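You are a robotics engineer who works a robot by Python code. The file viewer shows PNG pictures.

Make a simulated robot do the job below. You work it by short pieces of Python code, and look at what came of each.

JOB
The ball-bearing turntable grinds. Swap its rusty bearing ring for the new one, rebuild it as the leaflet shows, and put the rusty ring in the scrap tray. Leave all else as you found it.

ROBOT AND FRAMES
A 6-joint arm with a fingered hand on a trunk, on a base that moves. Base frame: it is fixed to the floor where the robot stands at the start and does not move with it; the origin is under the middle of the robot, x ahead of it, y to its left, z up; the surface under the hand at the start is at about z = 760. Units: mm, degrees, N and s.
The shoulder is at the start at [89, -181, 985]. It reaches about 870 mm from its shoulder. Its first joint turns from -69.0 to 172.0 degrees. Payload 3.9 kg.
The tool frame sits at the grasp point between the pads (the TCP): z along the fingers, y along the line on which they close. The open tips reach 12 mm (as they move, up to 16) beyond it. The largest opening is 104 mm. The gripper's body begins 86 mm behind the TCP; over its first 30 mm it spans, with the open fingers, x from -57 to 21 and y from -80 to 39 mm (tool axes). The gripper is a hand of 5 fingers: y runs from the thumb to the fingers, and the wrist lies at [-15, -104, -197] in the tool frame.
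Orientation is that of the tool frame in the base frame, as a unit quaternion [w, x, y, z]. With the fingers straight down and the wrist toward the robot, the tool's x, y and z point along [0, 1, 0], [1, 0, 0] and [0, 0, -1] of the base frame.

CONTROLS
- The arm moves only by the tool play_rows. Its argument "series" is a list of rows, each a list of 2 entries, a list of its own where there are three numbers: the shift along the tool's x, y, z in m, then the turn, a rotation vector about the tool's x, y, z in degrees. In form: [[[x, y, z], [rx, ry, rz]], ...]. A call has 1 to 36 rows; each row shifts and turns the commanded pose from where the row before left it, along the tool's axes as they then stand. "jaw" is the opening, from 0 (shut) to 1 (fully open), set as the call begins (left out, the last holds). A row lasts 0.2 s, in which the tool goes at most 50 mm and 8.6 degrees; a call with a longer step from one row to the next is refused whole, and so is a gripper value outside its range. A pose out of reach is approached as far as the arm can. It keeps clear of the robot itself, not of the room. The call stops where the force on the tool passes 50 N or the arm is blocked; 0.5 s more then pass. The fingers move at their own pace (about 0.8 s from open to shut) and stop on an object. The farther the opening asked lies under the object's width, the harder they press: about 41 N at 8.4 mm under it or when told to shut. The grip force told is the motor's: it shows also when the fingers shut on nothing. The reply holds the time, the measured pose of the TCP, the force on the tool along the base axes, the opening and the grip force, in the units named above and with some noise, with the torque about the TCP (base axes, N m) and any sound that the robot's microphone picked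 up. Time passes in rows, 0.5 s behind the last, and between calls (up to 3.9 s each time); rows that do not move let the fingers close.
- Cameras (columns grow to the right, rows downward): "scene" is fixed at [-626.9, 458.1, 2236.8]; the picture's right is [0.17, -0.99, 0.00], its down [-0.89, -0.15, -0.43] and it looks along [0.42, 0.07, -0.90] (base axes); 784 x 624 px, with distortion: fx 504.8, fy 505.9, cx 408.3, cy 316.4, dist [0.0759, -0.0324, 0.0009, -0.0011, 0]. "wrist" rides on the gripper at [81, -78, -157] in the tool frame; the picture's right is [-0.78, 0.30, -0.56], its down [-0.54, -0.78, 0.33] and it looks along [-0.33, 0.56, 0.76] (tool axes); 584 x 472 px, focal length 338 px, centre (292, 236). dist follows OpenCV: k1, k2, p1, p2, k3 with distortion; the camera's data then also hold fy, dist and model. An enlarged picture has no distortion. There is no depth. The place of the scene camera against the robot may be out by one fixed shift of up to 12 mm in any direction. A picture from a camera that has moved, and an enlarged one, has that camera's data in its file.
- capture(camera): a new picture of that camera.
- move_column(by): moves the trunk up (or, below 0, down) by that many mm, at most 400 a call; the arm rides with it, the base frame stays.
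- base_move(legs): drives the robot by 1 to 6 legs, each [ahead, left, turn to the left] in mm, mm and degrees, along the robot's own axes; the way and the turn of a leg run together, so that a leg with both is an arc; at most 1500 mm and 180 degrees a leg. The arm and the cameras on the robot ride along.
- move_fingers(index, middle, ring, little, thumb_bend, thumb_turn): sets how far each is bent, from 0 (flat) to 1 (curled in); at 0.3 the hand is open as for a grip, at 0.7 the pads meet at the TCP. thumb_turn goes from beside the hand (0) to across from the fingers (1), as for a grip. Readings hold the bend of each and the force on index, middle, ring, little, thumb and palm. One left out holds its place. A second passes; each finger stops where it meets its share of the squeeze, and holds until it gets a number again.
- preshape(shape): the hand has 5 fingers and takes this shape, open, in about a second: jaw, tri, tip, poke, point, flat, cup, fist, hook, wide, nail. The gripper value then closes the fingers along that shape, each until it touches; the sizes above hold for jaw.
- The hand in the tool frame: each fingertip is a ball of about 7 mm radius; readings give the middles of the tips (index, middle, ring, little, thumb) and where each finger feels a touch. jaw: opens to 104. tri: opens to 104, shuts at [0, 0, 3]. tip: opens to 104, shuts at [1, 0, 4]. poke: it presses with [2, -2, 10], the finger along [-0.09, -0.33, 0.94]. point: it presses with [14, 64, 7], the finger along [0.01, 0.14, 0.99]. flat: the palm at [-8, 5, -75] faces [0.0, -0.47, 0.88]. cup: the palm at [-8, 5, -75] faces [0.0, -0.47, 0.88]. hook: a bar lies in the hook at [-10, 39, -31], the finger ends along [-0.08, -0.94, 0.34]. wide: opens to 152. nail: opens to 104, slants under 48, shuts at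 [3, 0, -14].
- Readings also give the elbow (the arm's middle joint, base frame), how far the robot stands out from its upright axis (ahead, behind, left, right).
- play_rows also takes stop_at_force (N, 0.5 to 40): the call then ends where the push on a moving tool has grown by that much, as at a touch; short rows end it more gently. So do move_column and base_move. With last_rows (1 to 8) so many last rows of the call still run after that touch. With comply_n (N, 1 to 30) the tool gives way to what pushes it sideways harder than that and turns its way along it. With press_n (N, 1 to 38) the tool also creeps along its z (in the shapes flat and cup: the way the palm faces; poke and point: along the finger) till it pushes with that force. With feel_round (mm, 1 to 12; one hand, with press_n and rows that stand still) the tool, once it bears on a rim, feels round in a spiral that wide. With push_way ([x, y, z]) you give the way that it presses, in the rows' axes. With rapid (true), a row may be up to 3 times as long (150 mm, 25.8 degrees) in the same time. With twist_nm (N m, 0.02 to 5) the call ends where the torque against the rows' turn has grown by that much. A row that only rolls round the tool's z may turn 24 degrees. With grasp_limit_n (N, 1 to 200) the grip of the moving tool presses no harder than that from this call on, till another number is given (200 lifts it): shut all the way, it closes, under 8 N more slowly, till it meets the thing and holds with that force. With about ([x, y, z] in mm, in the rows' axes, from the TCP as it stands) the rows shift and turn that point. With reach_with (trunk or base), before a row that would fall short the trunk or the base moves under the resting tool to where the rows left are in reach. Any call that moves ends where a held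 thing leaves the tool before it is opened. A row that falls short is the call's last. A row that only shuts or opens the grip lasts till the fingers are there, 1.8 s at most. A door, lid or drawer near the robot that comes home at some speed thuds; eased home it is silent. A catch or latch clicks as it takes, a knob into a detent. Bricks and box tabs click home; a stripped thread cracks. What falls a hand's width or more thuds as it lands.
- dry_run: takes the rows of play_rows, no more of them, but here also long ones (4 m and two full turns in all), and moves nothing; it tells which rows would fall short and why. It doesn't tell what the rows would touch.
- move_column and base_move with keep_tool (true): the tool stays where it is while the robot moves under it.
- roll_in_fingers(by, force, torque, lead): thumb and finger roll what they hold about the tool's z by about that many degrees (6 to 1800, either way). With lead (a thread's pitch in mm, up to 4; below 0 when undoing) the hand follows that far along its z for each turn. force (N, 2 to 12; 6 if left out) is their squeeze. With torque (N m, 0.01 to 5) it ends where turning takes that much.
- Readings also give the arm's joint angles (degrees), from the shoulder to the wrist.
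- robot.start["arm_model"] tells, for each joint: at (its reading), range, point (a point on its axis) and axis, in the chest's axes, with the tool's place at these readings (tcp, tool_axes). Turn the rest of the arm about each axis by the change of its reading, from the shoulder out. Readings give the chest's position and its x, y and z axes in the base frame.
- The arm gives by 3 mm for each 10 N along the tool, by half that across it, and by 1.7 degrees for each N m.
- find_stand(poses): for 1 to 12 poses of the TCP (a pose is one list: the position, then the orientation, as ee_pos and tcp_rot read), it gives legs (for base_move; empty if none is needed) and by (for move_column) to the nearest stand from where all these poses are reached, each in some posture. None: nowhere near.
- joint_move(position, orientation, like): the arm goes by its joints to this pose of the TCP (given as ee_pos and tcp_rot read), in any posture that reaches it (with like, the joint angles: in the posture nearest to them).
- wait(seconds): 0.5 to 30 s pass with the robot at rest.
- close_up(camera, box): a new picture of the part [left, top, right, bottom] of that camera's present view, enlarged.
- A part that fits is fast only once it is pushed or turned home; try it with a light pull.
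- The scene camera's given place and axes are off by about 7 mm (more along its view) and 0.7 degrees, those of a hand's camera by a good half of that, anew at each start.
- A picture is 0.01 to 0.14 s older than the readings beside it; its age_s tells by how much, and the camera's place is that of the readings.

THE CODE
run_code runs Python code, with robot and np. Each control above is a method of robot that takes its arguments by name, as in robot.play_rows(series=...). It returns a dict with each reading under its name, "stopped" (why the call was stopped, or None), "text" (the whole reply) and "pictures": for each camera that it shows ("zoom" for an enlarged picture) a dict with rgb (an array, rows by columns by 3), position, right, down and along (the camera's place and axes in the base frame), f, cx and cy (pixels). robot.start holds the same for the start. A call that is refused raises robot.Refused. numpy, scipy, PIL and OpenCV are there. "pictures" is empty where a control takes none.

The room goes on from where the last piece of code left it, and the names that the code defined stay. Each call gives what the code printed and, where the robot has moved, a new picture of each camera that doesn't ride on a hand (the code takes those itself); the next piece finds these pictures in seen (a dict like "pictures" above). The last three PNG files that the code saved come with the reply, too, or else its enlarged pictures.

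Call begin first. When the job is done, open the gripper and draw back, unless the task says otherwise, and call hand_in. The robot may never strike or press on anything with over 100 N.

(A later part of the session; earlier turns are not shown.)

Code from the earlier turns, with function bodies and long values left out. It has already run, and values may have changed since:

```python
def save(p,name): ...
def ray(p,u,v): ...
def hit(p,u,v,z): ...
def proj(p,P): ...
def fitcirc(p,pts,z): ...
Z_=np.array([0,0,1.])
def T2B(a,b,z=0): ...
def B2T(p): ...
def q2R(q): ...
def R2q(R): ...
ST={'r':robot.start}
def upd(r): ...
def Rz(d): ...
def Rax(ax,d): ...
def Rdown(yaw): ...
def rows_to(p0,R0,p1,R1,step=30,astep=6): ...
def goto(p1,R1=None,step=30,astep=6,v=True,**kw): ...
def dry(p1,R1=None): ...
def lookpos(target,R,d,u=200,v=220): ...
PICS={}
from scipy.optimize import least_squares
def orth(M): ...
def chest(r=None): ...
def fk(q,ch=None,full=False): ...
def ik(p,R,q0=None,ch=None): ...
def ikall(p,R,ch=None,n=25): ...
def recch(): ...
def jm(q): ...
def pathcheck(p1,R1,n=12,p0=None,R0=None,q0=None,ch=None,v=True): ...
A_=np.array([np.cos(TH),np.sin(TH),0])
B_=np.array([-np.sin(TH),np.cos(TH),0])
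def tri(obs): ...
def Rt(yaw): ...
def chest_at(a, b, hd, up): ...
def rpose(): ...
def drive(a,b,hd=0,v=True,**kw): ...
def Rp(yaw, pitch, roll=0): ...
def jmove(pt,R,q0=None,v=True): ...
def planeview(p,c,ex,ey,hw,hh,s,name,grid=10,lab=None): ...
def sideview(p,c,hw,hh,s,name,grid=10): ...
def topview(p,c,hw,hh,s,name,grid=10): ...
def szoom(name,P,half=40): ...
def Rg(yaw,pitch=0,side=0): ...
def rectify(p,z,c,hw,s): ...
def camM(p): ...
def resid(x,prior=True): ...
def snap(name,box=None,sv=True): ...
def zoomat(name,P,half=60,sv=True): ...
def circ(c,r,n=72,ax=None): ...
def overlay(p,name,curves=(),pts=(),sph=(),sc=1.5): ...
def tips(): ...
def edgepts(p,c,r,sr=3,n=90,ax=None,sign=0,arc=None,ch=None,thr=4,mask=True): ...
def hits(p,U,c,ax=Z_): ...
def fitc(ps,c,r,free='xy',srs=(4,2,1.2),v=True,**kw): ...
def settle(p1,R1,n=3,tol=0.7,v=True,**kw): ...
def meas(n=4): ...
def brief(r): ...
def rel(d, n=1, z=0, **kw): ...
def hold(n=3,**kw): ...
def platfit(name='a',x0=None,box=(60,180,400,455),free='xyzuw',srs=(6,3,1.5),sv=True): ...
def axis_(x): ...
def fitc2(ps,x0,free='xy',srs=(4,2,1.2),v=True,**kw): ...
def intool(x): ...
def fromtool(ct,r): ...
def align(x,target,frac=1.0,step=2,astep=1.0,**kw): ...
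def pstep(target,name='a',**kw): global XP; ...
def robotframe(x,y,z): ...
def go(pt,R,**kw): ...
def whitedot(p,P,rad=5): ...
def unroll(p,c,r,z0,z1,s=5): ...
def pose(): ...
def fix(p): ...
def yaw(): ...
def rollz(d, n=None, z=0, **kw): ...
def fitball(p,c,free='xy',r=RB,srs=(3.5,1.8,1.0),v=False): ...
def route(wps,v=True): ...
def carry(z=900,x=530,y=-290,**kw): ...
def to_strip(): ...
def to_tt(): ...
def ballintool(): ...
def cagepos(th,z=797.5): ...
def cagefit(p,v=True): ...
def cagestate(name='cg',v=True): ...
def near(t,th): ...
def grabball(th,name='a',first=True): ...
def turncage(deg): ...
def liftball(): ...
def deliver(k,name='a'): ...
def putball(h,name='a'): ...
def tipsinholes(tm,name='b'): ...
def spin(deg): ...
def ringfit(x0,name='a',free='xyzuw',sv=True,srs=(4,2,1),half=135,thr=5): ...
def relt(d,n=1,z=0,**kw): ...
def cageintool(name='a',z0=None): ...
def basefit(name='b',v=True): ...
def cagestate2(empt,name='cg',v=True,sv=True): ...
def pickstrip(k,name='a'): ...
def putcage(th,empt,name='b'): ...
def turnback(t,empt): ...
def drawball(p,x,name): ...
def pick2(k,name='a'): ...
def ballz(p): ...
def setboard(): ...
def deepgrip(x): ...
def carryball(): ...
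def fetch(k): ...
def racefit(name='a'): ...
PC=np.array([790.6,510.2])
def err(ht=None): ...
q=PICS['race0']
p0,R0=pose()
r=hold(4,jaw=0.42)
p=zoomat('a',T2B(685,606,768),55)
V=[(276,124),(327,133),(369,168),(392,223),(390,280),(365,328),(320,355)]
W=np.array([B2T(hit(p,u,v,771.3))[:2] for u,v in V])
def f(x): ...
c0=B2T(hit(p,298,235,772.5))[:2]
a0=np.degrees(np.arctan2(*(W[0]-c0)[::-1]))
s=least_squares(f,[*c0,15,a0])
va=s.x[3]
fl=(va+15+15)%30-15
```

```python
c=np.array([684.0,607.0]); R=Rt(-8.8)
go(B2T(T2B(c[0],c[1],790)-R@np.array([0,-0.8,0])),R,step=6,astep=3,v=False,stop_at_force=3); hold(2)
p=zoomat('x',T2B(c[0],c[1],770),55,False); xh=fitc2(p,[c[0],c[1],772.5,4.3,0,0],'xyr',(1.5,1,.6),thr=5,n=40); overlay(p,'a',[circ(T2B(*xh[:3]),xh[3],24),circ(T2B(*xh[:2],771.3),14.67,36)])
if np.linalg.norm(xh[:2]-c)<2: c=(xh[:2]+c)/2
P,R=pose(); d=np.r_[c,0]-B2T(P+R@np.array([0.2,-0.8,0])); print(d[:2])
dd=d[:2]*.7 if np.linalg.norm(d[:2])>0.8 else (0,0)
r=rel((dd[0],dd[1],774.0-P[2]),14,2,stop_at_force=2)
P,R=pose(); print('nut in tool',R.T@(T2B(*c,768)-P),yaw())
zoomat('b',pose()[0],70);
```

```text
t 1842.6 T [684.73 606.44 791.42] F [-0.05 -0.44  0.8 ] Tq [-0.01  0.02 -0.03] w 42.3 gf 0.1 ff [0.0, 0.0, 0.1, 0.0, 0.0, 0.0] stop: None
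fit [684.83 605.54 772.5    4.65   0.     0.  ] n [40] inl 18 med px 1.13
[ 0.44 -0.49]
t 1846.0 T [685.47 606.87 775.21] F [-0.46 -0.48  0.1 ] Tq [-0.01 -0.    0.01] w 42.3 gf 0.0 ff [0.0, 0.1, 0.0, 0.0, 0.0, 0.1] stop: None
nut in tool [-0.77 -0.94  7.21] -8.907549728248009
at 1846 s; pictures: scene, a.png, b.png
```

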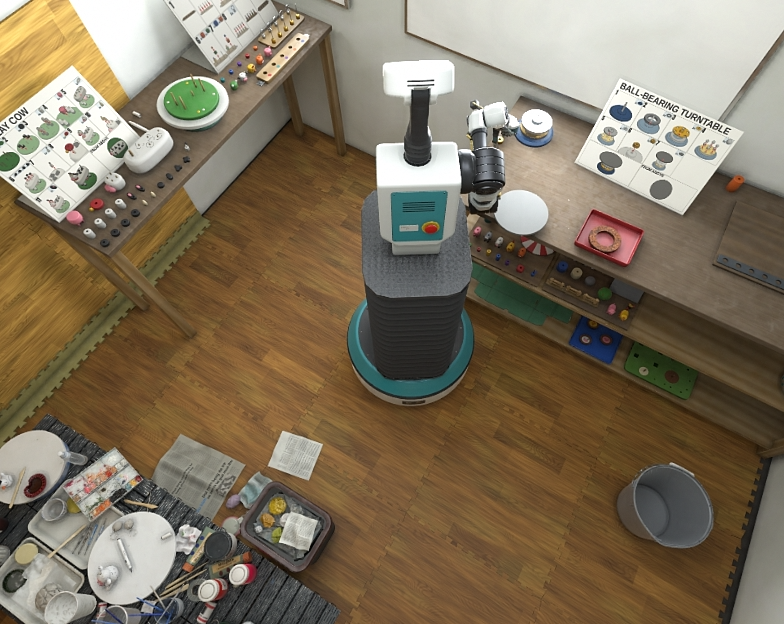

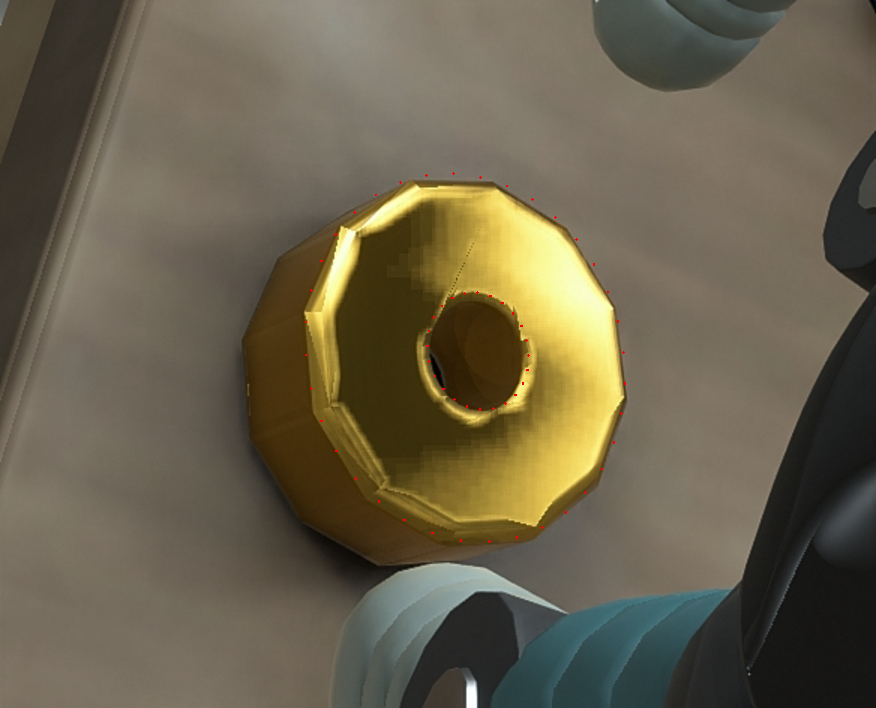

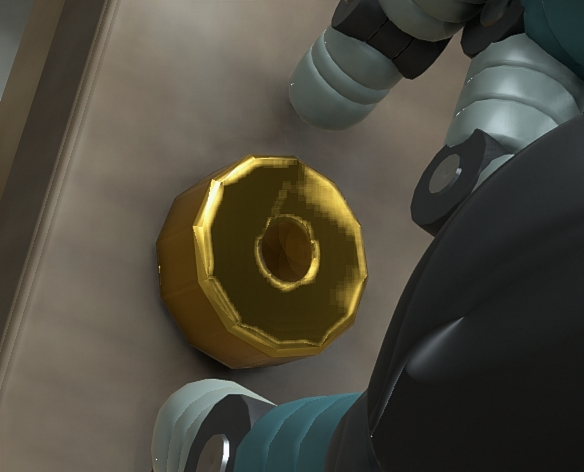

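```python
r=rel((0,-0.3,-1.5),4,2,stop_at_force=2)
r=hold(7,jaw=0.0,grasp_limit_n=7); print(r.get('touch'),r['fingertips'])
pa=zoomat('a',pose()[0],60); ZN=pose()[0][2]
r=rel((0,0,8),4,3); print(r.get('touch'),r['mean force'])
pb=zoomat('b',pose()[0],60);
```

```text
t 1847.4 T [685.08 606.9  772.87] F [-0.54  0.02 -0.2 ] Tq [-0.    0.01  0.02] w 42.3 gf 0.1 ff [0.0, 0.1, 0.0, 0.0, 0.1, 0.1] stop: None
t 1849.8 T [685.13 606.92 772.76] F [-0.16  0.15 -0.4 ] Tq [-0.03 -0.01  0.02] w 24.2 gf 7.2 ff [6.2, 0.1, 0.0, 0.0, 6.3, 0.0] stop: None
[[0.2, 13.6, 4.1], None, None, None, [0.3, -14.5, 3.4]] [[-0.1, 18.6, 3.8], [-9.0, -2.4, -59.0], [-24.7, -6.5, -65.5], [-36.8, -5.9, -69.4], [0.2, -20.0, 3.1]]
t 1851.3 T [685.89 606.91 779.17] F [-1.02  0.17 -1.1 ] Tq [0.01 0.01 0.01] w 24.1 gf 7.0 ff [6.3, 0.0, 0.0, 0.0, 6.2, 0.0] stop: None
[[-0.4, 14.4, 4.4], None, None, None, [0.1, -13.9, 3.2]] [-0.24, -0.23, -0.49]
at 1851 s; pictures: scene, a.png, b.png
```

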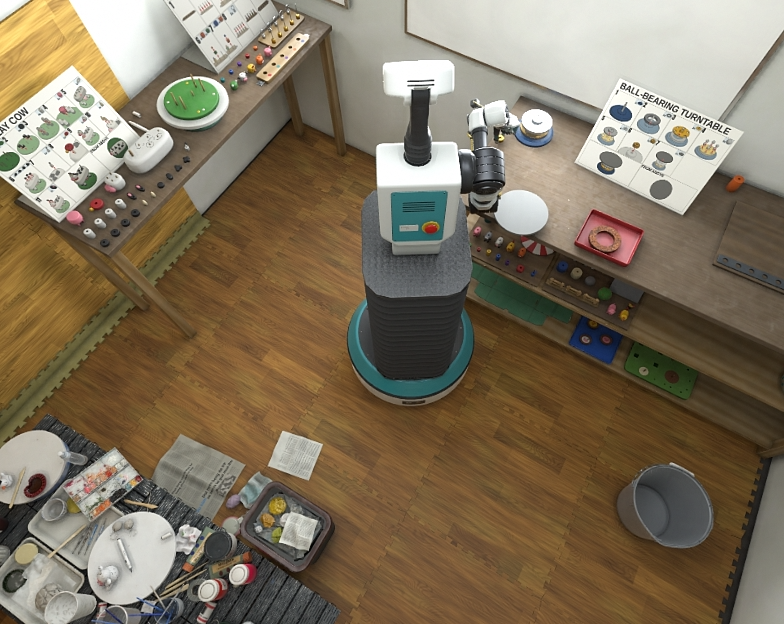

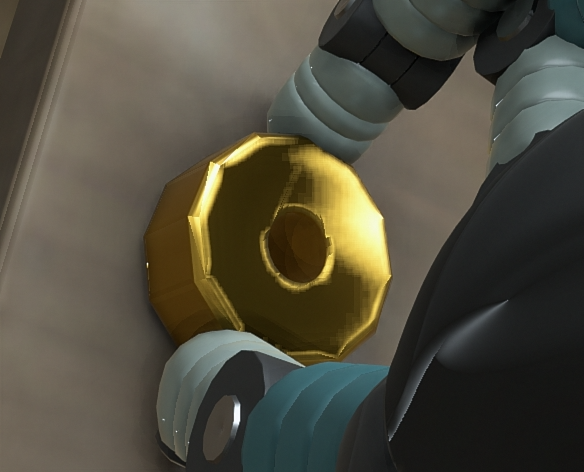

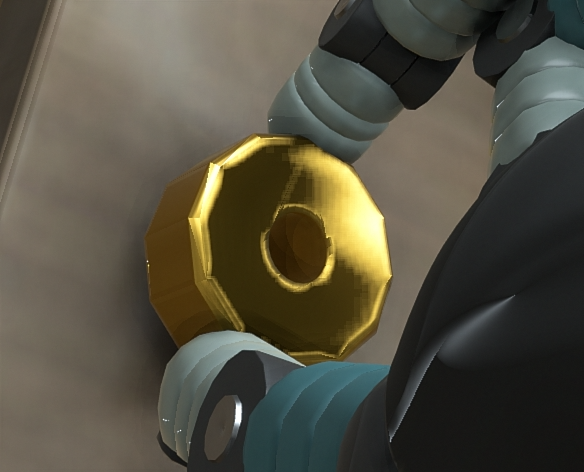

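```python
P,R=pa['pose']; NT=R.T@(hit(pa,298,247,772.5)-P); print('nut top in tool',NT)
p0,R0=pose(); go((p0@A_,p0@B_,885),R0,step=12,v=False)
R=Rt(10); go(B2T(T2B(PC[0],PC[1],885)-R@np.r_[NT[:2],0]),R,step=12,astep=3,v=False)
r=rel((0,0,-3),2,2)
p=zoomat('a',pose()[0]-Z_*15,70); overlay(p,'a',[circ(T2B(PC[0],PC[1],846),3,20),circ(pose()[0]+pose()[1]@NT,4.6,20)])
print(ST['r']['joint angles'])
```

```text
nut top in tool [-1.04 -0.37  0.26]
t 1857.5 T [790.8  509.9  882.88] F [-0.91 -0.11 -0.4 ] Tq [ 0.01 -0.02 -0.01] w 24.1 gf 7.4 ff [6.3, 0.1, 0.1, 0.0, 6.3, 0.1] stop: None
[37.9, 31.1, 0.0, 74.7, 18.4, -75.0, 13.2]
at 1857 s; pictures: scene, a.png
```

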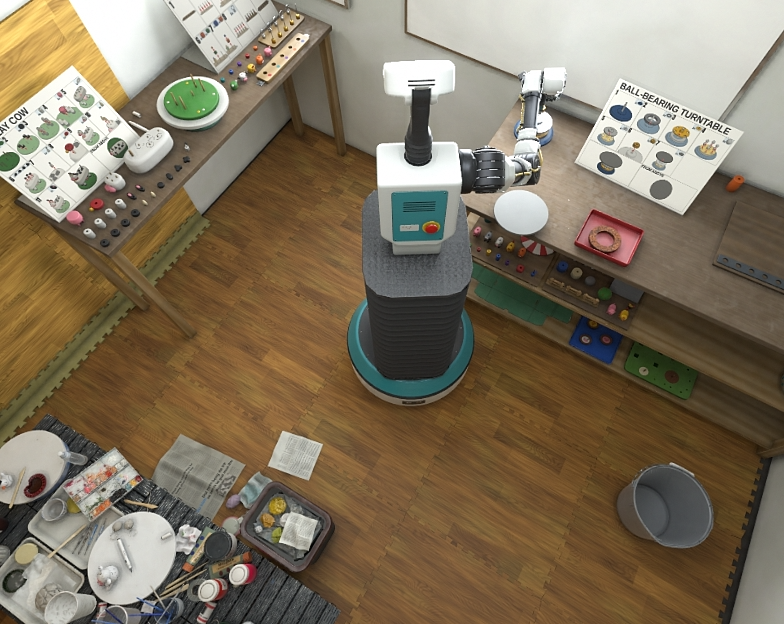

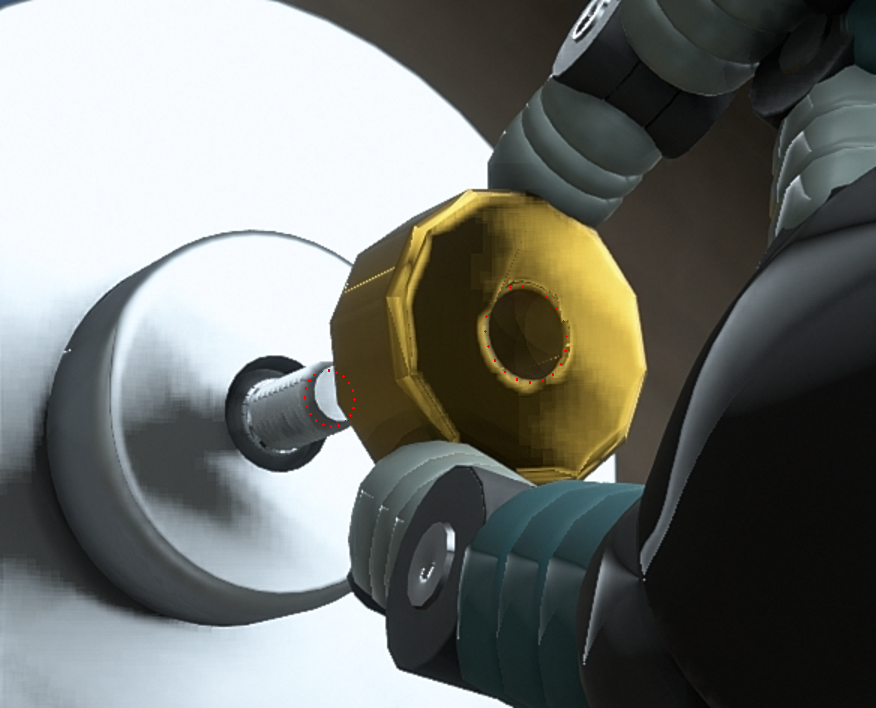

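```python
w=B2T(hit(p,339/1.5,393/1.5,846)); print(w)
xh=fitc2(p,[w[0],w[1],831,6.6,0,0],'xy',(2,1.2,.8),thr=5,n=40)
P,R=pose(); print('nut now',B2T(P+R@NT))
PN=(w[:2]*2+PC)/3
def nerr():
    P,R=pose(); return PN-B2T(P+R@np.r_[NT[:2],6])[:2]
e=nerr(); r=rel((e[0]*.8,e[1]*.8,864-P[2]),8,2,stop_at_force=2); e=nerr(); print(e)
dd=e*.7 if np.linalg.norm(e)>0.6 else (0,0)
r=rel((dd[0],dd[1],-2.5),4,2,stop_at_force=1.5); print(nerr())
p=zoomat('a',pose()[0]-Z_*10,60); overlay(p,'a',[circ(T2B(PN[0],PN[1],831),6.6,20),circ(T2B(PN[0],PN[1],829),22,40),circ(pose()[0]+pose()[1]@NT,4.6,20)])
```

```text
[791.77 509.64 846.  ]
fit [792.45 509.68 831.     6.6    0.     0.  ] n [38] inl 33 med px 0.18
nut now [790.61 508.81 882.62]
t 1859.6 T [791.07 511.46 862.45] F [ 0.4   0.36 -0.8 ] Tq [-0.02 -0.03  0.03] w 24.1 gf 7.4 ff [6.2, 0.0, 0.0, 0.1, 6.2, 0.0] stop: None
[ 0.49 -0.55]
t 1861.0 T [791.83 510.57 859.73] F [-0.22  0.03 -0.9 ] Tq [ 0.01  0.03 -0.02] w 24.1 gf 6.9 ff [6.3, 0.1, 0.0, 0.0, 6.3, 0.0] stop: None
[-0.28  0.34]
at 1861 s; pictures: scene, a.png
```

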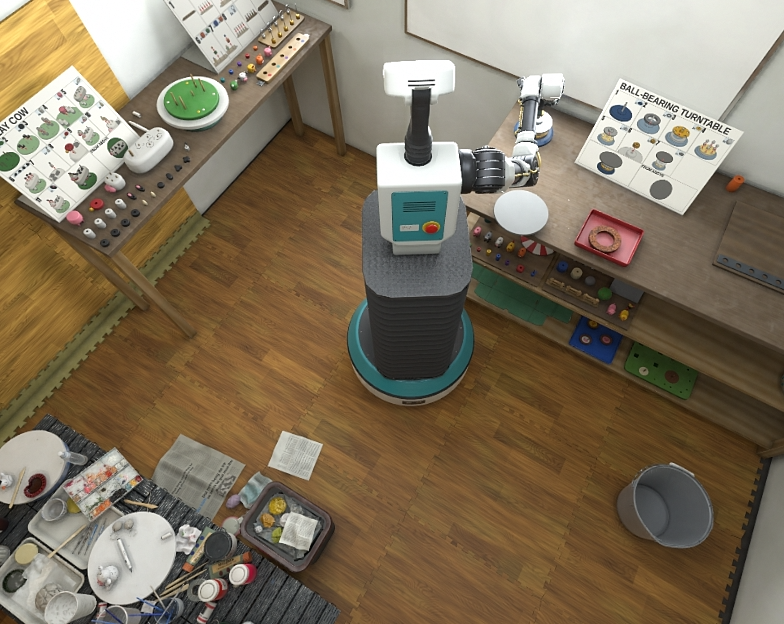

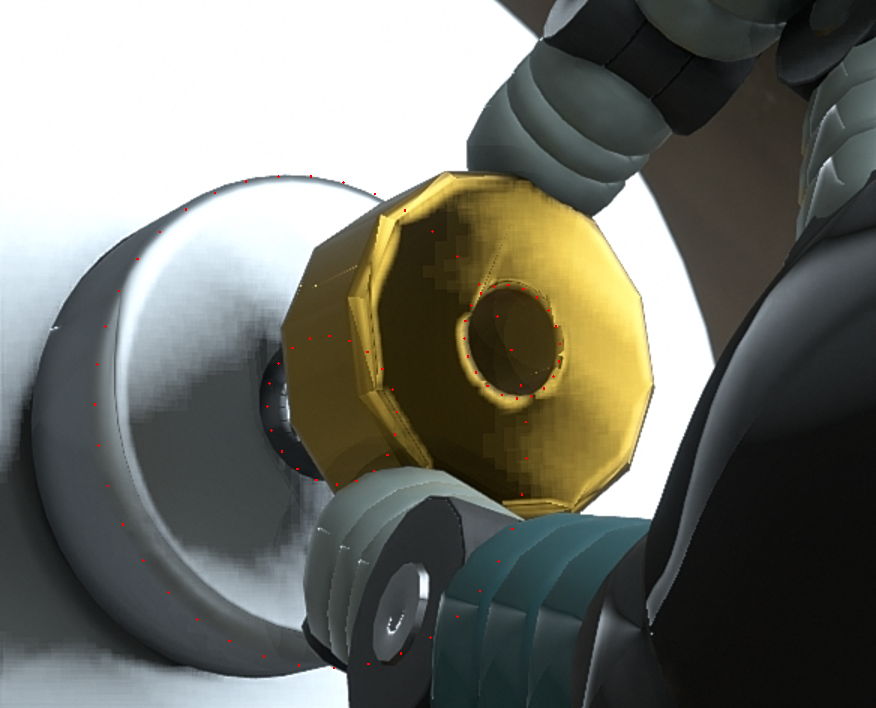

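```python
r=rel((0,0,-13),26,0,stop_at_force=1.8); r=hold(3); print(nerr(),B2T(r['mean force']),r.get('touch'))
p=zoomat('a',pose()[0]-Z_*5,60); overlay(p,'a',[circ(pose()[0]+pose()[1]@NT,4.6,20)])
```

```text
t 1862.6 T [792.95 510.34 859.54] F [0.09 0.35 0.4 ] Tq [ 0.01 -0.01  0.  ] w 25.0 gf 6.9 ff [6.9, 0.0, 0.1, 0.0, 6.9, 0.0] stop: stopped in row 5: the force on the tool changed by as much as was asked; the commanded pose now lies on the row's line, as far along as the tool got
t 1863.5 T [791.43 510.89 859.14] F [0.15 0.16 0.4 ] Tq [0.02 0.02 0.01] w 23.1 gf 7.3 ff [6.3, 0.0, 0.1, 0.1, 6.3, 0.0] stop: None
[0.13 0.04] [0.1  0.3  0.21] [[-0.3, 13.8, 2.9], None, None, None, [-1.1, -15.1, 2.9]]
at 1863 s; pictures: scene, a.png
```

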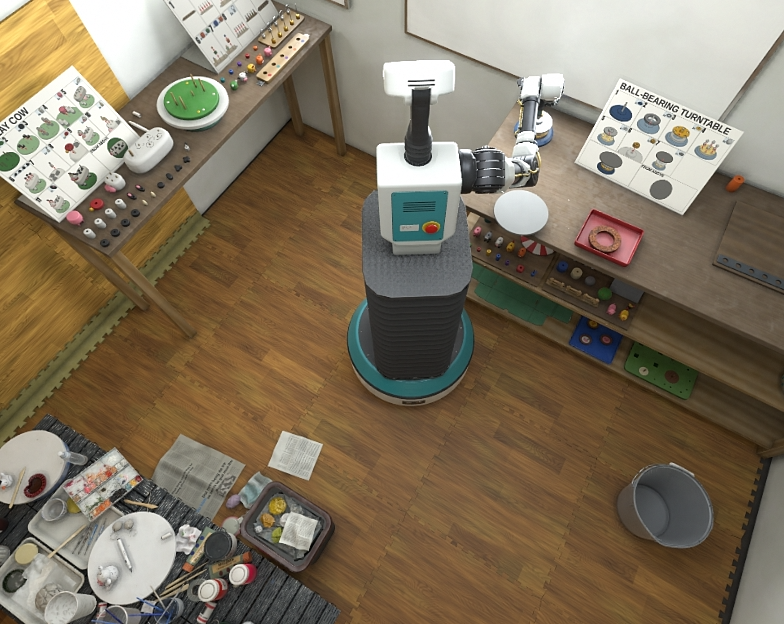

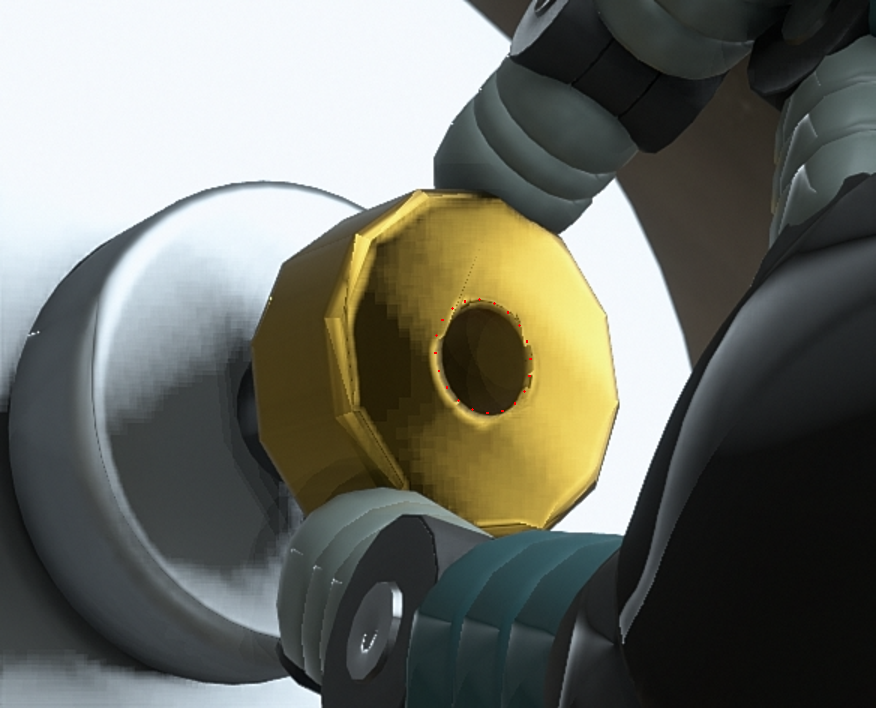

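```python
r=rel((0,0,32),8,2)
p=zoomat('a',pose()[0]-Z_*18,65); overlay(p,'a',[circ(T2B(PN[0],PN[1],846),3,20),circ(pose()[0]+pose()[1]@NT,4.6,20)]); PH=p
```

```text
t 1865.5 T [791.84 510.65 891.56] F [-0.5  -0.07 -1.5 ] Tq [ 0.03 -0.01  0.01] w 24.3 gf 6.6 ff [6.5, 0.0, 0.1, 0.0, 6.5, 0.1] stop: None
at 1866 s; pictures: scene, a.png
```

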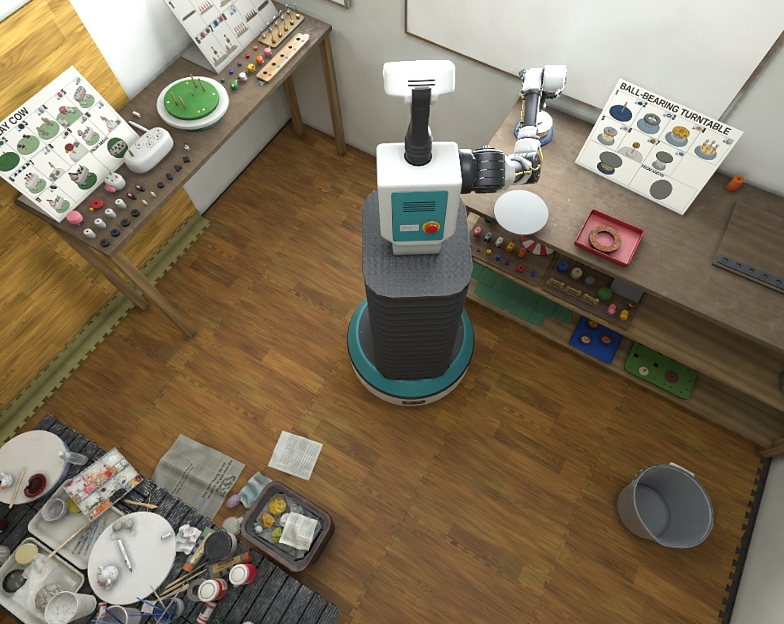

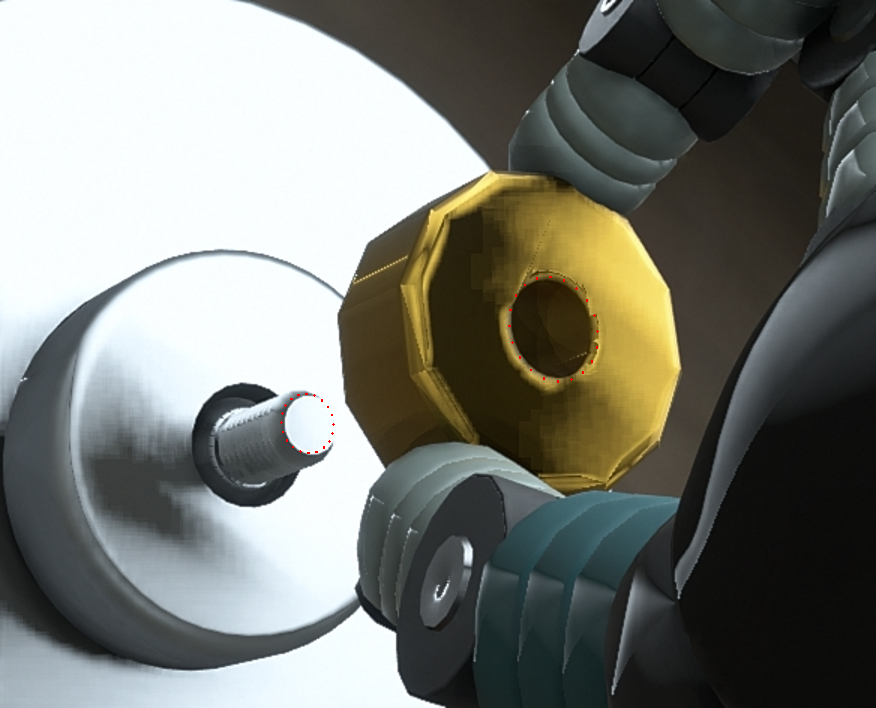

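```python
w=whitedot(PH,T2B(PN[0],PN[1],846)); print(w)
xb0=fitc2(PH,[w[0],w[1],831,6.6,0,0],'xy',(2,1.2,.8),thr=5,n=40)
R=pose()[1]; PN=w[:2]+B2T(R@np.array([1.0,-0.5,0]))[:2]; print(PN)
e=nerr(); r=rel((e[0]*.8,e[1]*.8,864-pose()[0][2]),10,2,stop_at_force=2); e=nerr(); print(e)
dd=e*.7 if np.linalg.norm(e)>0.6 else (0,0)
r=rel((dd[0],dd[1],-2.5),4,2,stop_at_force=1.5); print(nerr())
r=rel((0,0,-13),26,0,stop_at_force=1.8); r=hold(3); print(nerr(),B2T(r['mean force']),r.get('touch'))
p=zoomat('a',pose()[0]-Z_*5,60); overlay(p,'a',[circ(pose()[0]+pose()[1]@NT,4.6,20),circ(T2B(*xb0[:3]),6.6,30)])
```

```text
[791.5  509.41 846.  ]
fit [792.15 509.51 831.     6.6    0.     0.  ] n [36] inl 34 med px 0.16
[790.83 510.31]
t 1868.1 T [790.9  513.04 863.97] F [0.36 0.77 0.1 ] Tq [-0.02 -0.01 -0.02] w 24.3 gf 7.1 ff [6.2, 0.1, 0.0, 0.0, 6.3, 0.0] stop: None
[ 0.11 -1.64]
t 1869.5 T [790.73 509.6  861.49] F [-0.3   0.53 -1.4 ] Tq [ 0.01 -0.02 -0.02] w 24.3 gf 6.7 ff [6.2, 0.1, 0.0, 0.0, 6.2, 0.0] stop: None
[0.27 1.81]
t 1872.5 T [790.62 511.09 856.54] F [ 0.9   0.75 -0.4 ] Tq [ 0.05 -0.04  0.02] w 24.8 gf 7.6 ff [7.0, 0.0, 0.0, 0.0, 6.3, 0.0] stop: stopped in row 13: the force on the tool changed by as much as was asked; the commanded pose now lies on the row's line, as far along as the tool got
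t 1873.2 T [790.62 511.07 857.02] F [ 0.85  0.3  -0.2 ] Tq [-0.    0.01  0.  ] w 24.8 gf 7.1 ff [7.0, 0.1, 0.0, 0.0, 6.3, 0.0] stop: None
[0.4  0.32] [ 0.56 -0.1  -1.05] [[-0.4, 13.7, 3.7], None, None, None, [-0.3, -15.0, 3.2]]
at 1873 s; pictures: scene, a.png
```

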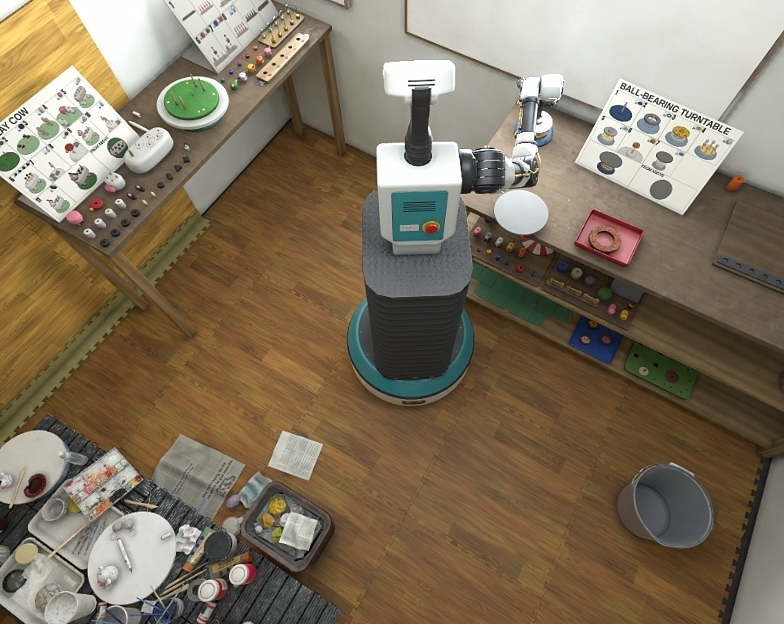

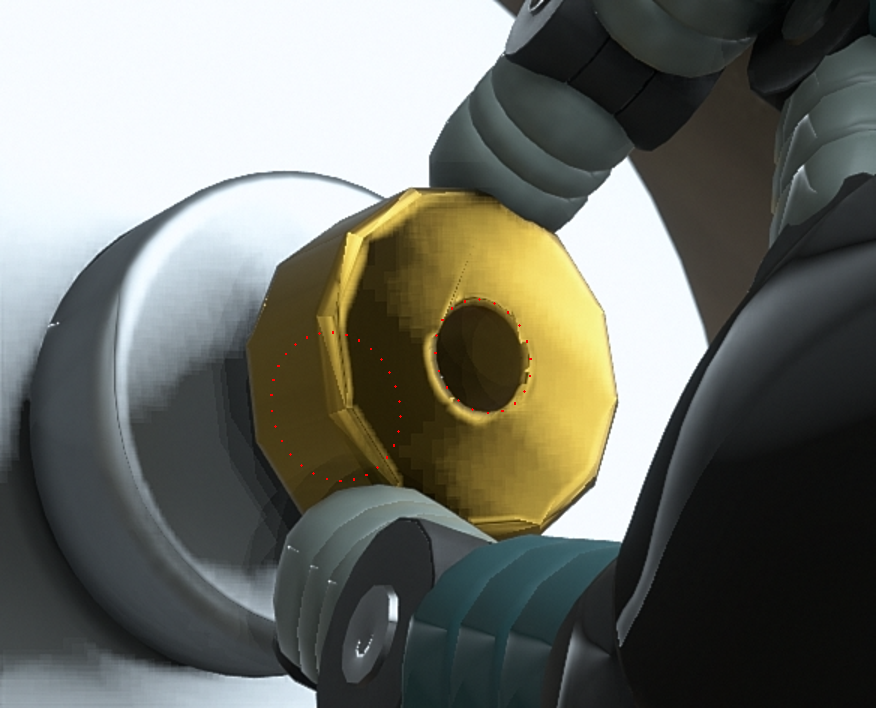

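```python
r=rel((0.5,0,-1),3,0,stop_at_force=2.5)
r=rel((0,0,-9),20,0,stop_at_force=2.2); r=hold(3); print(nerr(),B2T(r['mean force']),r.get('touch'))
p=zoomat('a',pose()[0]-Z_*5,60); overlay(p,'a',[circ(pose()[0]+pose()[1]@NT,4.6,20)])
```

```text
t 1874.2 T [790.32 509.66 855.61] F [-0.45  0.37 -0.5 ] Tq [ 0.01  0.01 -0.03] w 25.3 gf 7.0 ff [6.7, 0.1, 0.0, 0.0, 6.7, 0.0] stop: None
t 1876.8 T [791.29 510.36 851.11] F [-1.24  1.68 -3.3 ] Tq [ 0.02  0.01 -0.02] w 24.1 gf 6.8 ff [6.3, 0.0, 0.1, 0.1, 6.3, 0.0] stop: stopped in row 11: the force on the tool changed by as much as was asked; the commanded pose now lies on the row's line, as far along as the tool got
t 1877.6 T [791.36 510.21 851.22] F [-0.09  1.45 -2.5 ] Tq [-0.02 -0.02  0.01] w 23.7 gf 6.9 ff [6.2, 0.0, 0.0, 0.1, 6.2, 0.1] stop: None
[-0.34  1.2 ] [-0.3   1.23 -2.1 ] [[0.7, 14.0, 4.1], None, None, None, [-0.1, -15.1, 2.9]]
at 1878 s; pictures: scene, a.png
```

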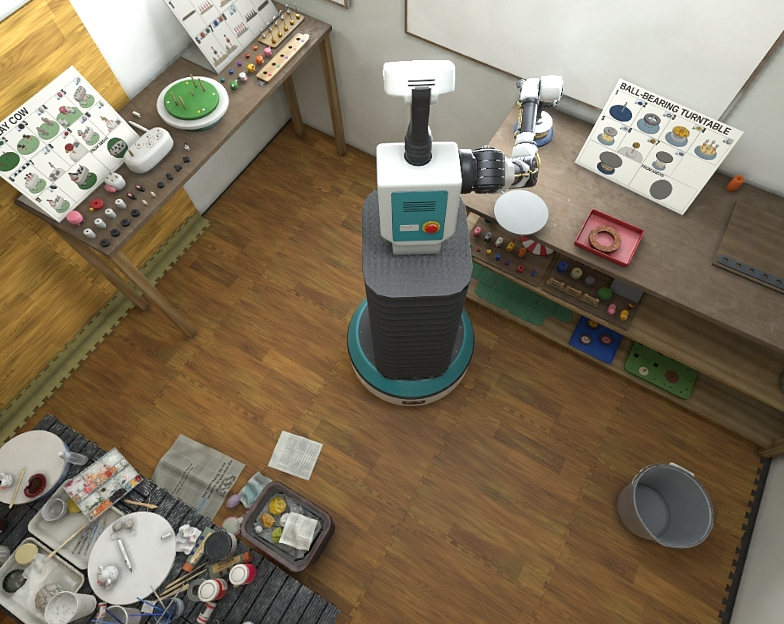

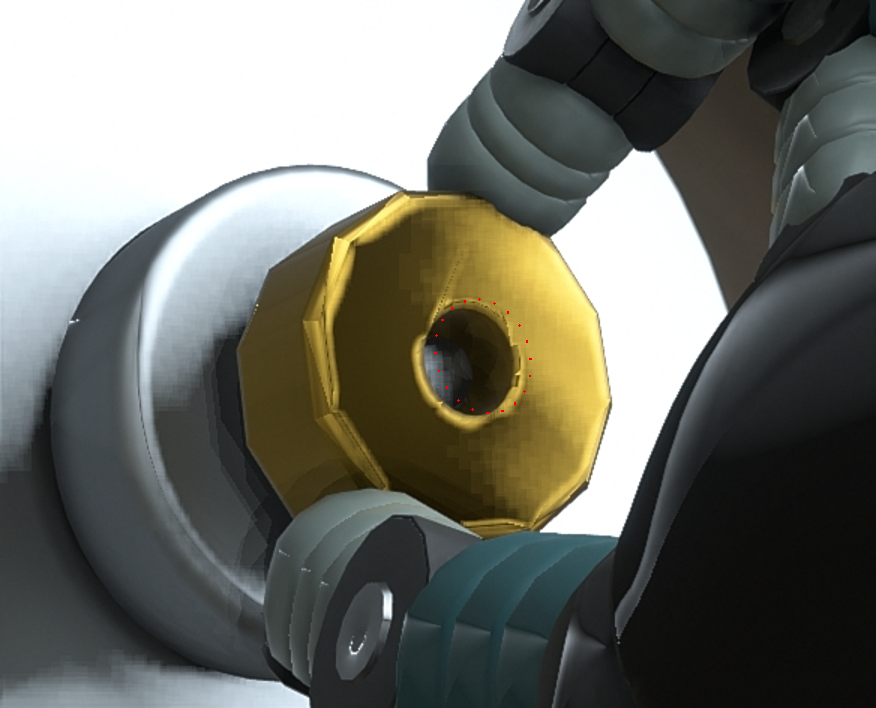

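```python
r=rel((0,1.0,-1.5),4,3,stop_at_force=4); print(B2T(r['mean force']))
r=upd(robot.roll_in_fingers(by=360,force=5,lead=1.25,torque=0.15)); print(r['text']); print(B2T(pose()[0]),yaw())
p=zoomat('a',pose()[0]-Z_*5,60)
```

```text
t 1879.2 T [791.41 511.33 851.24] F [-0.03 -0.22  2.1 ] Tq [-0.    0.01  0.04] w 24.0 gf 7.3 ff [6.6, 0.0, 0.0, 0.1, 6.8, 0.0] stop: None
[-0.59  0.79  1.25]
time: 1897.8
ee_pos: [917.2, 217.0, 848.1]
tcp_rot: [0.0, 0.765, 0.644, 0.0]
ft_force: [-0.5, -0.2, 0.0]
ft_torque: [0.01, -0.01, 0.03]
grip_width: 29.2
gripper_force: 0.1
shape: tip
bend: [0.58, 0.96, 0.97, 0.98, 0.6, 1.0]
finger forces: [0.0, 0.0, 0.0, 0.0, 0.0, 0.0]
fingertips: [[5.8, 22.1, 3.6], [-9.2, -3.2, -50.8], [-24.0, -5.2, -58.1], [-36.8, -6.6, -64.6], [-6.2, -24.2, 3.2]]
joint angles: [36.6, 29.7, 0.0, 70.8, 17.4, -70.0, 12.7]
elbow: [508.4, 282.9, 981.8]
trunk travel left (down, up): [-312.0, 145.0]
robot x, y, heading: [232.3, 577.2, 12.3]
stands out: [641.0, 312.0, 284.0, 564.0]
chest position: [220.2, 567.9, 1207.1]
chest axes: [[0.9748, 0.2153, -0.0586], [-0.2155, 0.9765, 0.0035], [0.058, 0.0093, 0.9983]]
fingers rolled: 358.0
strokes: 9
[790.59 511.75 848.48] 9.741974854150044
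at 1898 s; pictures: scene, a.png
```

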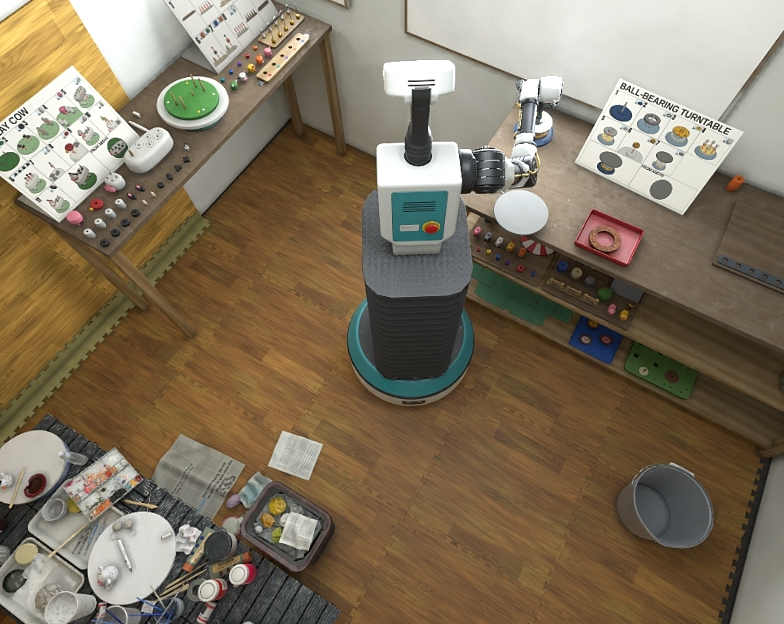

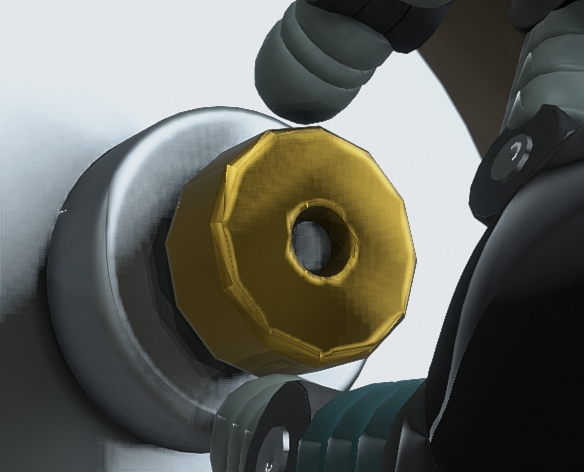

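```python
def roll(by,**kw):
    r=upd(robot.roll_in_fingers(by=by,**kw)); print([l for l in r['text'].split('\n') if l.split(':')[0] not in ('ee_pos','tcp_rot','shape','bend','fingertips','joint angles','elbow','trunk travel left (down, up)','robot x, y, heading','stands out','chest position','chest axes')]); print(B2T(pose()[0]),yaw()); return r
r=roll(360,force=5,lead=1.25,torque=0.15); zoomat('a',pose()[0]-Z_*5,60)
if not r['stopped']:
    r=roll(360,force=5,lead=1.25,torque=0.15); zoomat('b',pose()[0]-Z_*5,60)
```

```text
['time: 1920.3', 'ft_force: [0.4, -0.6, -0.3]', 'mean force: [-1.66, 0.23, 0.01]', 'ft_torque: [0.02, 0.03, 0.0]', 'grip_width: 23.9', 'gripper_force: 0.0', 'finger forces: [0.0, 0.1, 0.0, 0.0, 0.1, 0.1]', 'fingers rolled: 361.0', 'strokes: 10']
[791.29 511.59 847.69] 9.874452435073326
['time: 1953.3', 'ft_force: [0.4, -1.5, -0.5]', 'ft_torque: [0.03, 0.01, 0.0]', 'grip_width: 47.8', 'gripper_force: 0.0', 'finger forces: [0.0, 0.0, 0.0, 0.0, 0.0, 0.1]', 'fingers rolled: 355.0', 'strokes: 10', 'stopped: the twist at the wrist rose to the torque asked for']
[783.7  513.04 845.13] 10.398059935842562
at 1953 s; pictures: scene, a.png, b.png
```

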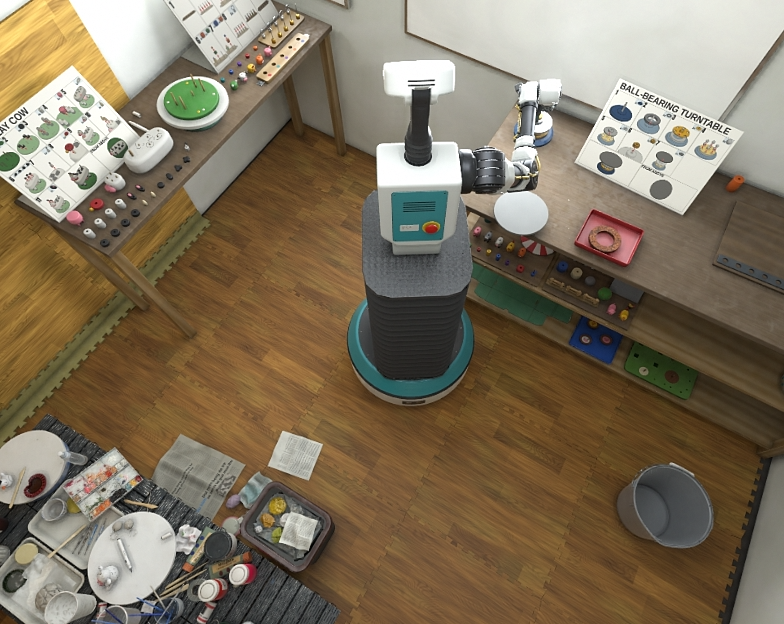

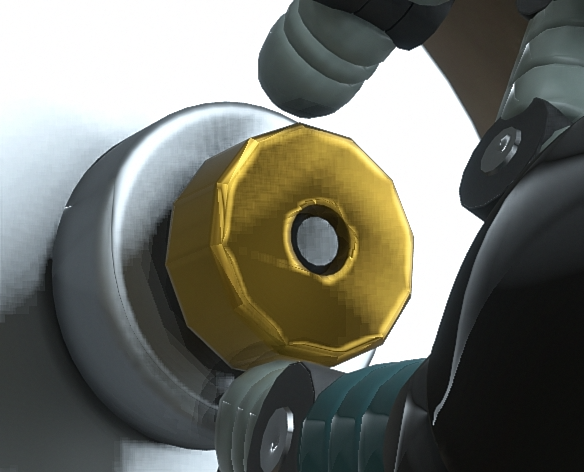

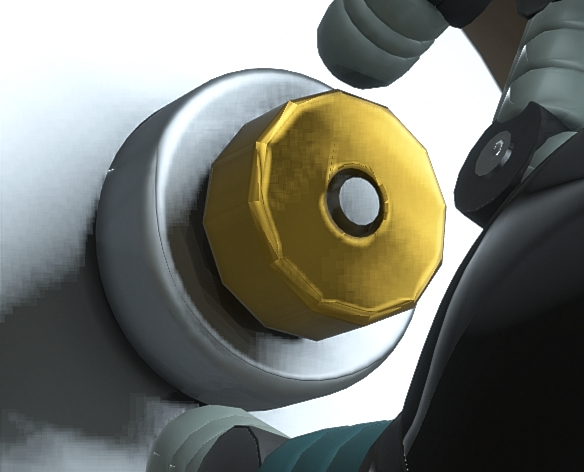

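```python
p=zoomat('a',T2B(791,510,843),30); w=whitedot(p,hit(PICS['b'],360,202,846)); print('post',w)
overlay(p,'a',[circ(T2B(*w),3,20)]); PA=p
from PIL import Image
ims=[]
for k in ['before','n1','n2','n3','n4','n5','n6','n1b','n2b']:
    q=PICS[k]; print(k,B2T(q['pose'][0]),q['f']); ims.append(Image.fromarray(np.asarray(q['rgb']).astype('uint8')).resize((390,315)))
M=Image.new('RGB',(1170,945))
for i,im in enumerate(ims): M.paste(im,((i%3)*390,(i//3)*315))
M.save('m.png')
```

```text
post [790.18 510.56 846.  ]
before [788.61 513.8  845.07] 338.2
n1 [760.   473.11 897.91] 1410.9
n2 [769.22 467.59 900.27] 1410.9
n3 [760.31 508.76 901.27] 1400.4
n4 [791.79 509.32 861.99] 1795.7
n5 [788.62 513.   844.97] 1410.9
n6 [779.08 515.31 856.17] 1400.4
n1b [759.6  469.98 898.59] 1410.9
n2b [758.3  470.21 900.55] 822.9
at 1953 s; pictures: a.png, m.png
```

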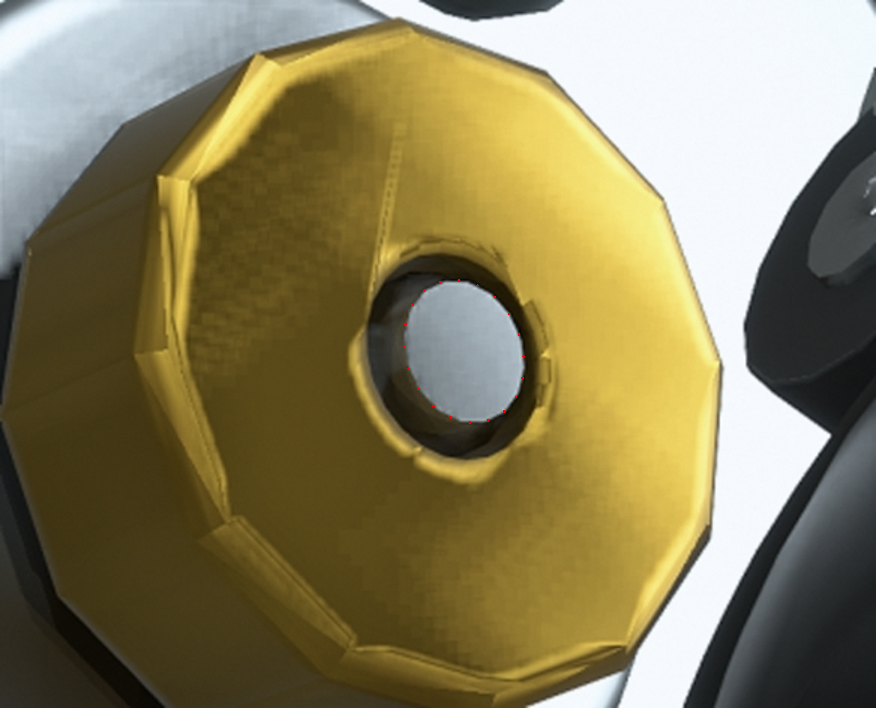

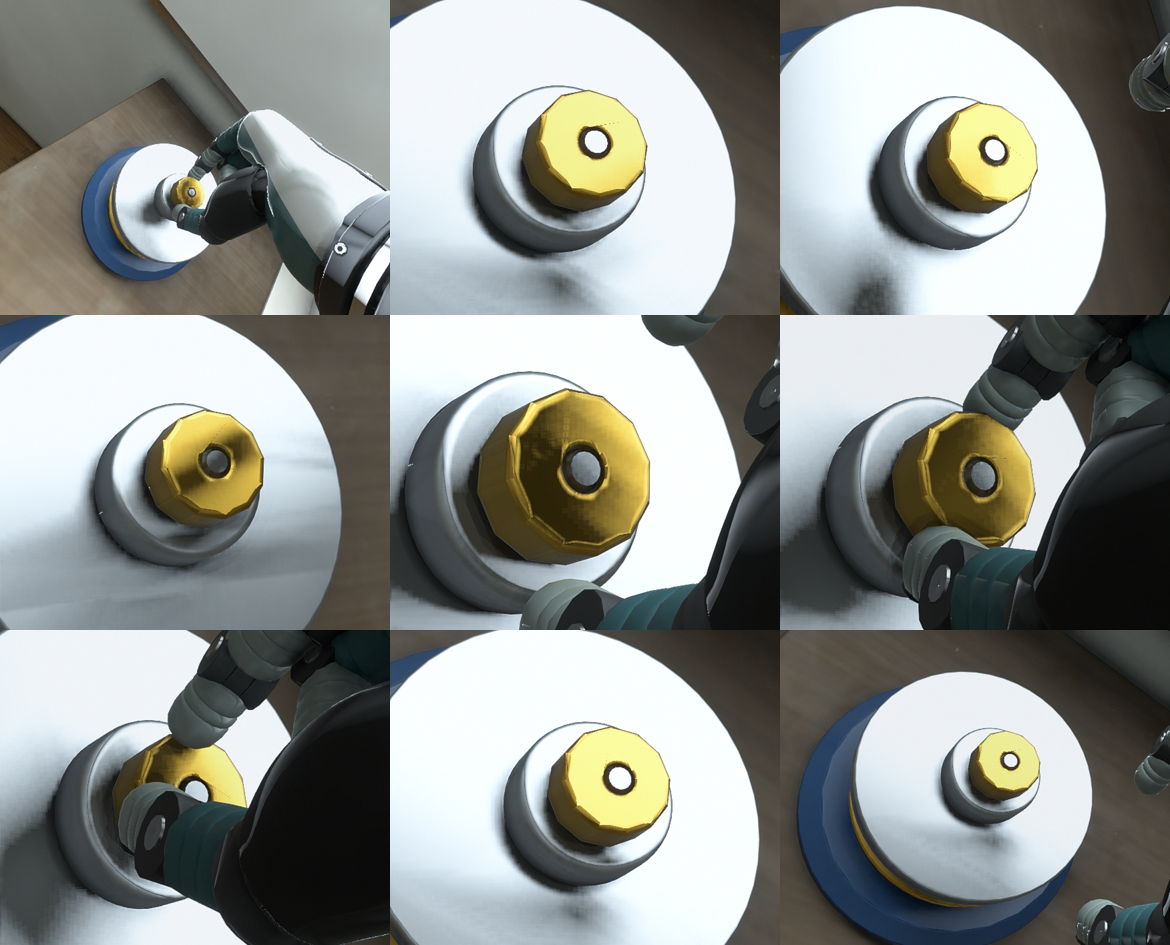

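```python
r=hold(4,jaw=0.45); r=rel((0,0,40),8,1)
P1,R1=PICS['n1']['pose']; print(B2T(P1),B2T(R1[:,1]))
q=PICS['n1']; w0=whitedot(q,hit(q,596*584/390-584,142*472/315,846)); print('orig post',w0)
# same view relative to the post
P2=P1+T2B(*(w-w0)); go(B2T(P2),R1,step=12,astep=4,v=False); hold(2)
p=zoomat('nn',T2B(w[0],w[1],840),70)
def nutH(q,wguess,name):
    w_=whitedot(q,T2B(*wguess))
    C=T2B(w_[0],w_[1],844); U=edgepts(q,C,14.4,1.6,n=180,thr=8)
    # far silhouette only
    d=B2T(C-q['position'])[:2]; d/=np.linalg.norm(d)
    H=np.array([B2T(h) for h in hits(q,U,C,Z_)])[:,:2]-w_[:2]; m=(H@d)/np.linalg.norm(H,axis=1)>0.25; U=U[m]
    def f(y):
        Hh=np.array([B2T(h) for h in hits(q,U,T2B(w_[0],w_[1],y[0]),Z_)])[:,:2]-w_[:2]
        an=np.degrees(np.arctan2(Hh[:,1],Hh[:,0])); dl=(an-y[1]+15)%30-15
        return np.linalg.norm(Hh,axis=1)*np.cos(np.radians(dl))-y[2]
    best=min([least_squares(f,[844,a0,14.2],loss='cauchy',f_scale=.05) for a0 in range(0,30,5)],key=lambda s:s.cost)
    print(name,'post',w_,'edge z, flat angle, apothem',best.x,len(U),np.median(np.abs(best.fun))); return best.x
nutH(q,w0,'orig'); nutH(p,w,'now')
A=Image.new('RGB',(1168,472)); A.paste(Image.fromarray(np.asarray(q['rgb']).astype('uint8')),(0,0)); A.paste(Image.fromarray(np.asarray(p['rgb']).astype('uint8')),(584,0)); A.save('m.png')
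```

```text
t 1954.2 T [783.65 513.18 845.04] F [ 0.44 -0.05 -0.1 ] Tq [ 0.   -0.04  0.02] w 47.8 gf 0.0 ff [0.0, 0.0, 0.0, 0.1, 0.0, 0.0] stop: None
t 1956.1 T [784.62 513.45 883.73] F [-0.22  0.03 -0.7 ] Tq [ 0.04  0.   -0.03] w 47.8 gf 0.3 ff [0.0, 0.1, 0.0, 0.0, 0.1, 0.0] stop: None
[760.   473.11 897.91] [ 1.  0. -0.]
orig post [788.44 516.33 846.  ]
t 1958.0 T [761.92 466.44 898.03] F [-0.36  0.72  0.  ] Tq [0.02 0.01 0.01] w 47.8 gf 0.1 ff [0.0, 0.0, 0.0, 0.0, 0.1, 0.1] stop: None
orig post [788.44 516.33 846.  ] edge z, flat angle, apothem [844.29  17.02  14.42] 75 0.016706841367524206
now post [790.4  509.97 846.  ] edge z, flat angle, apothem [844.36  24.5   14.38] 75 0.019116108103386154
at 1958 s; pictures: scene, nn.png, m.png
```

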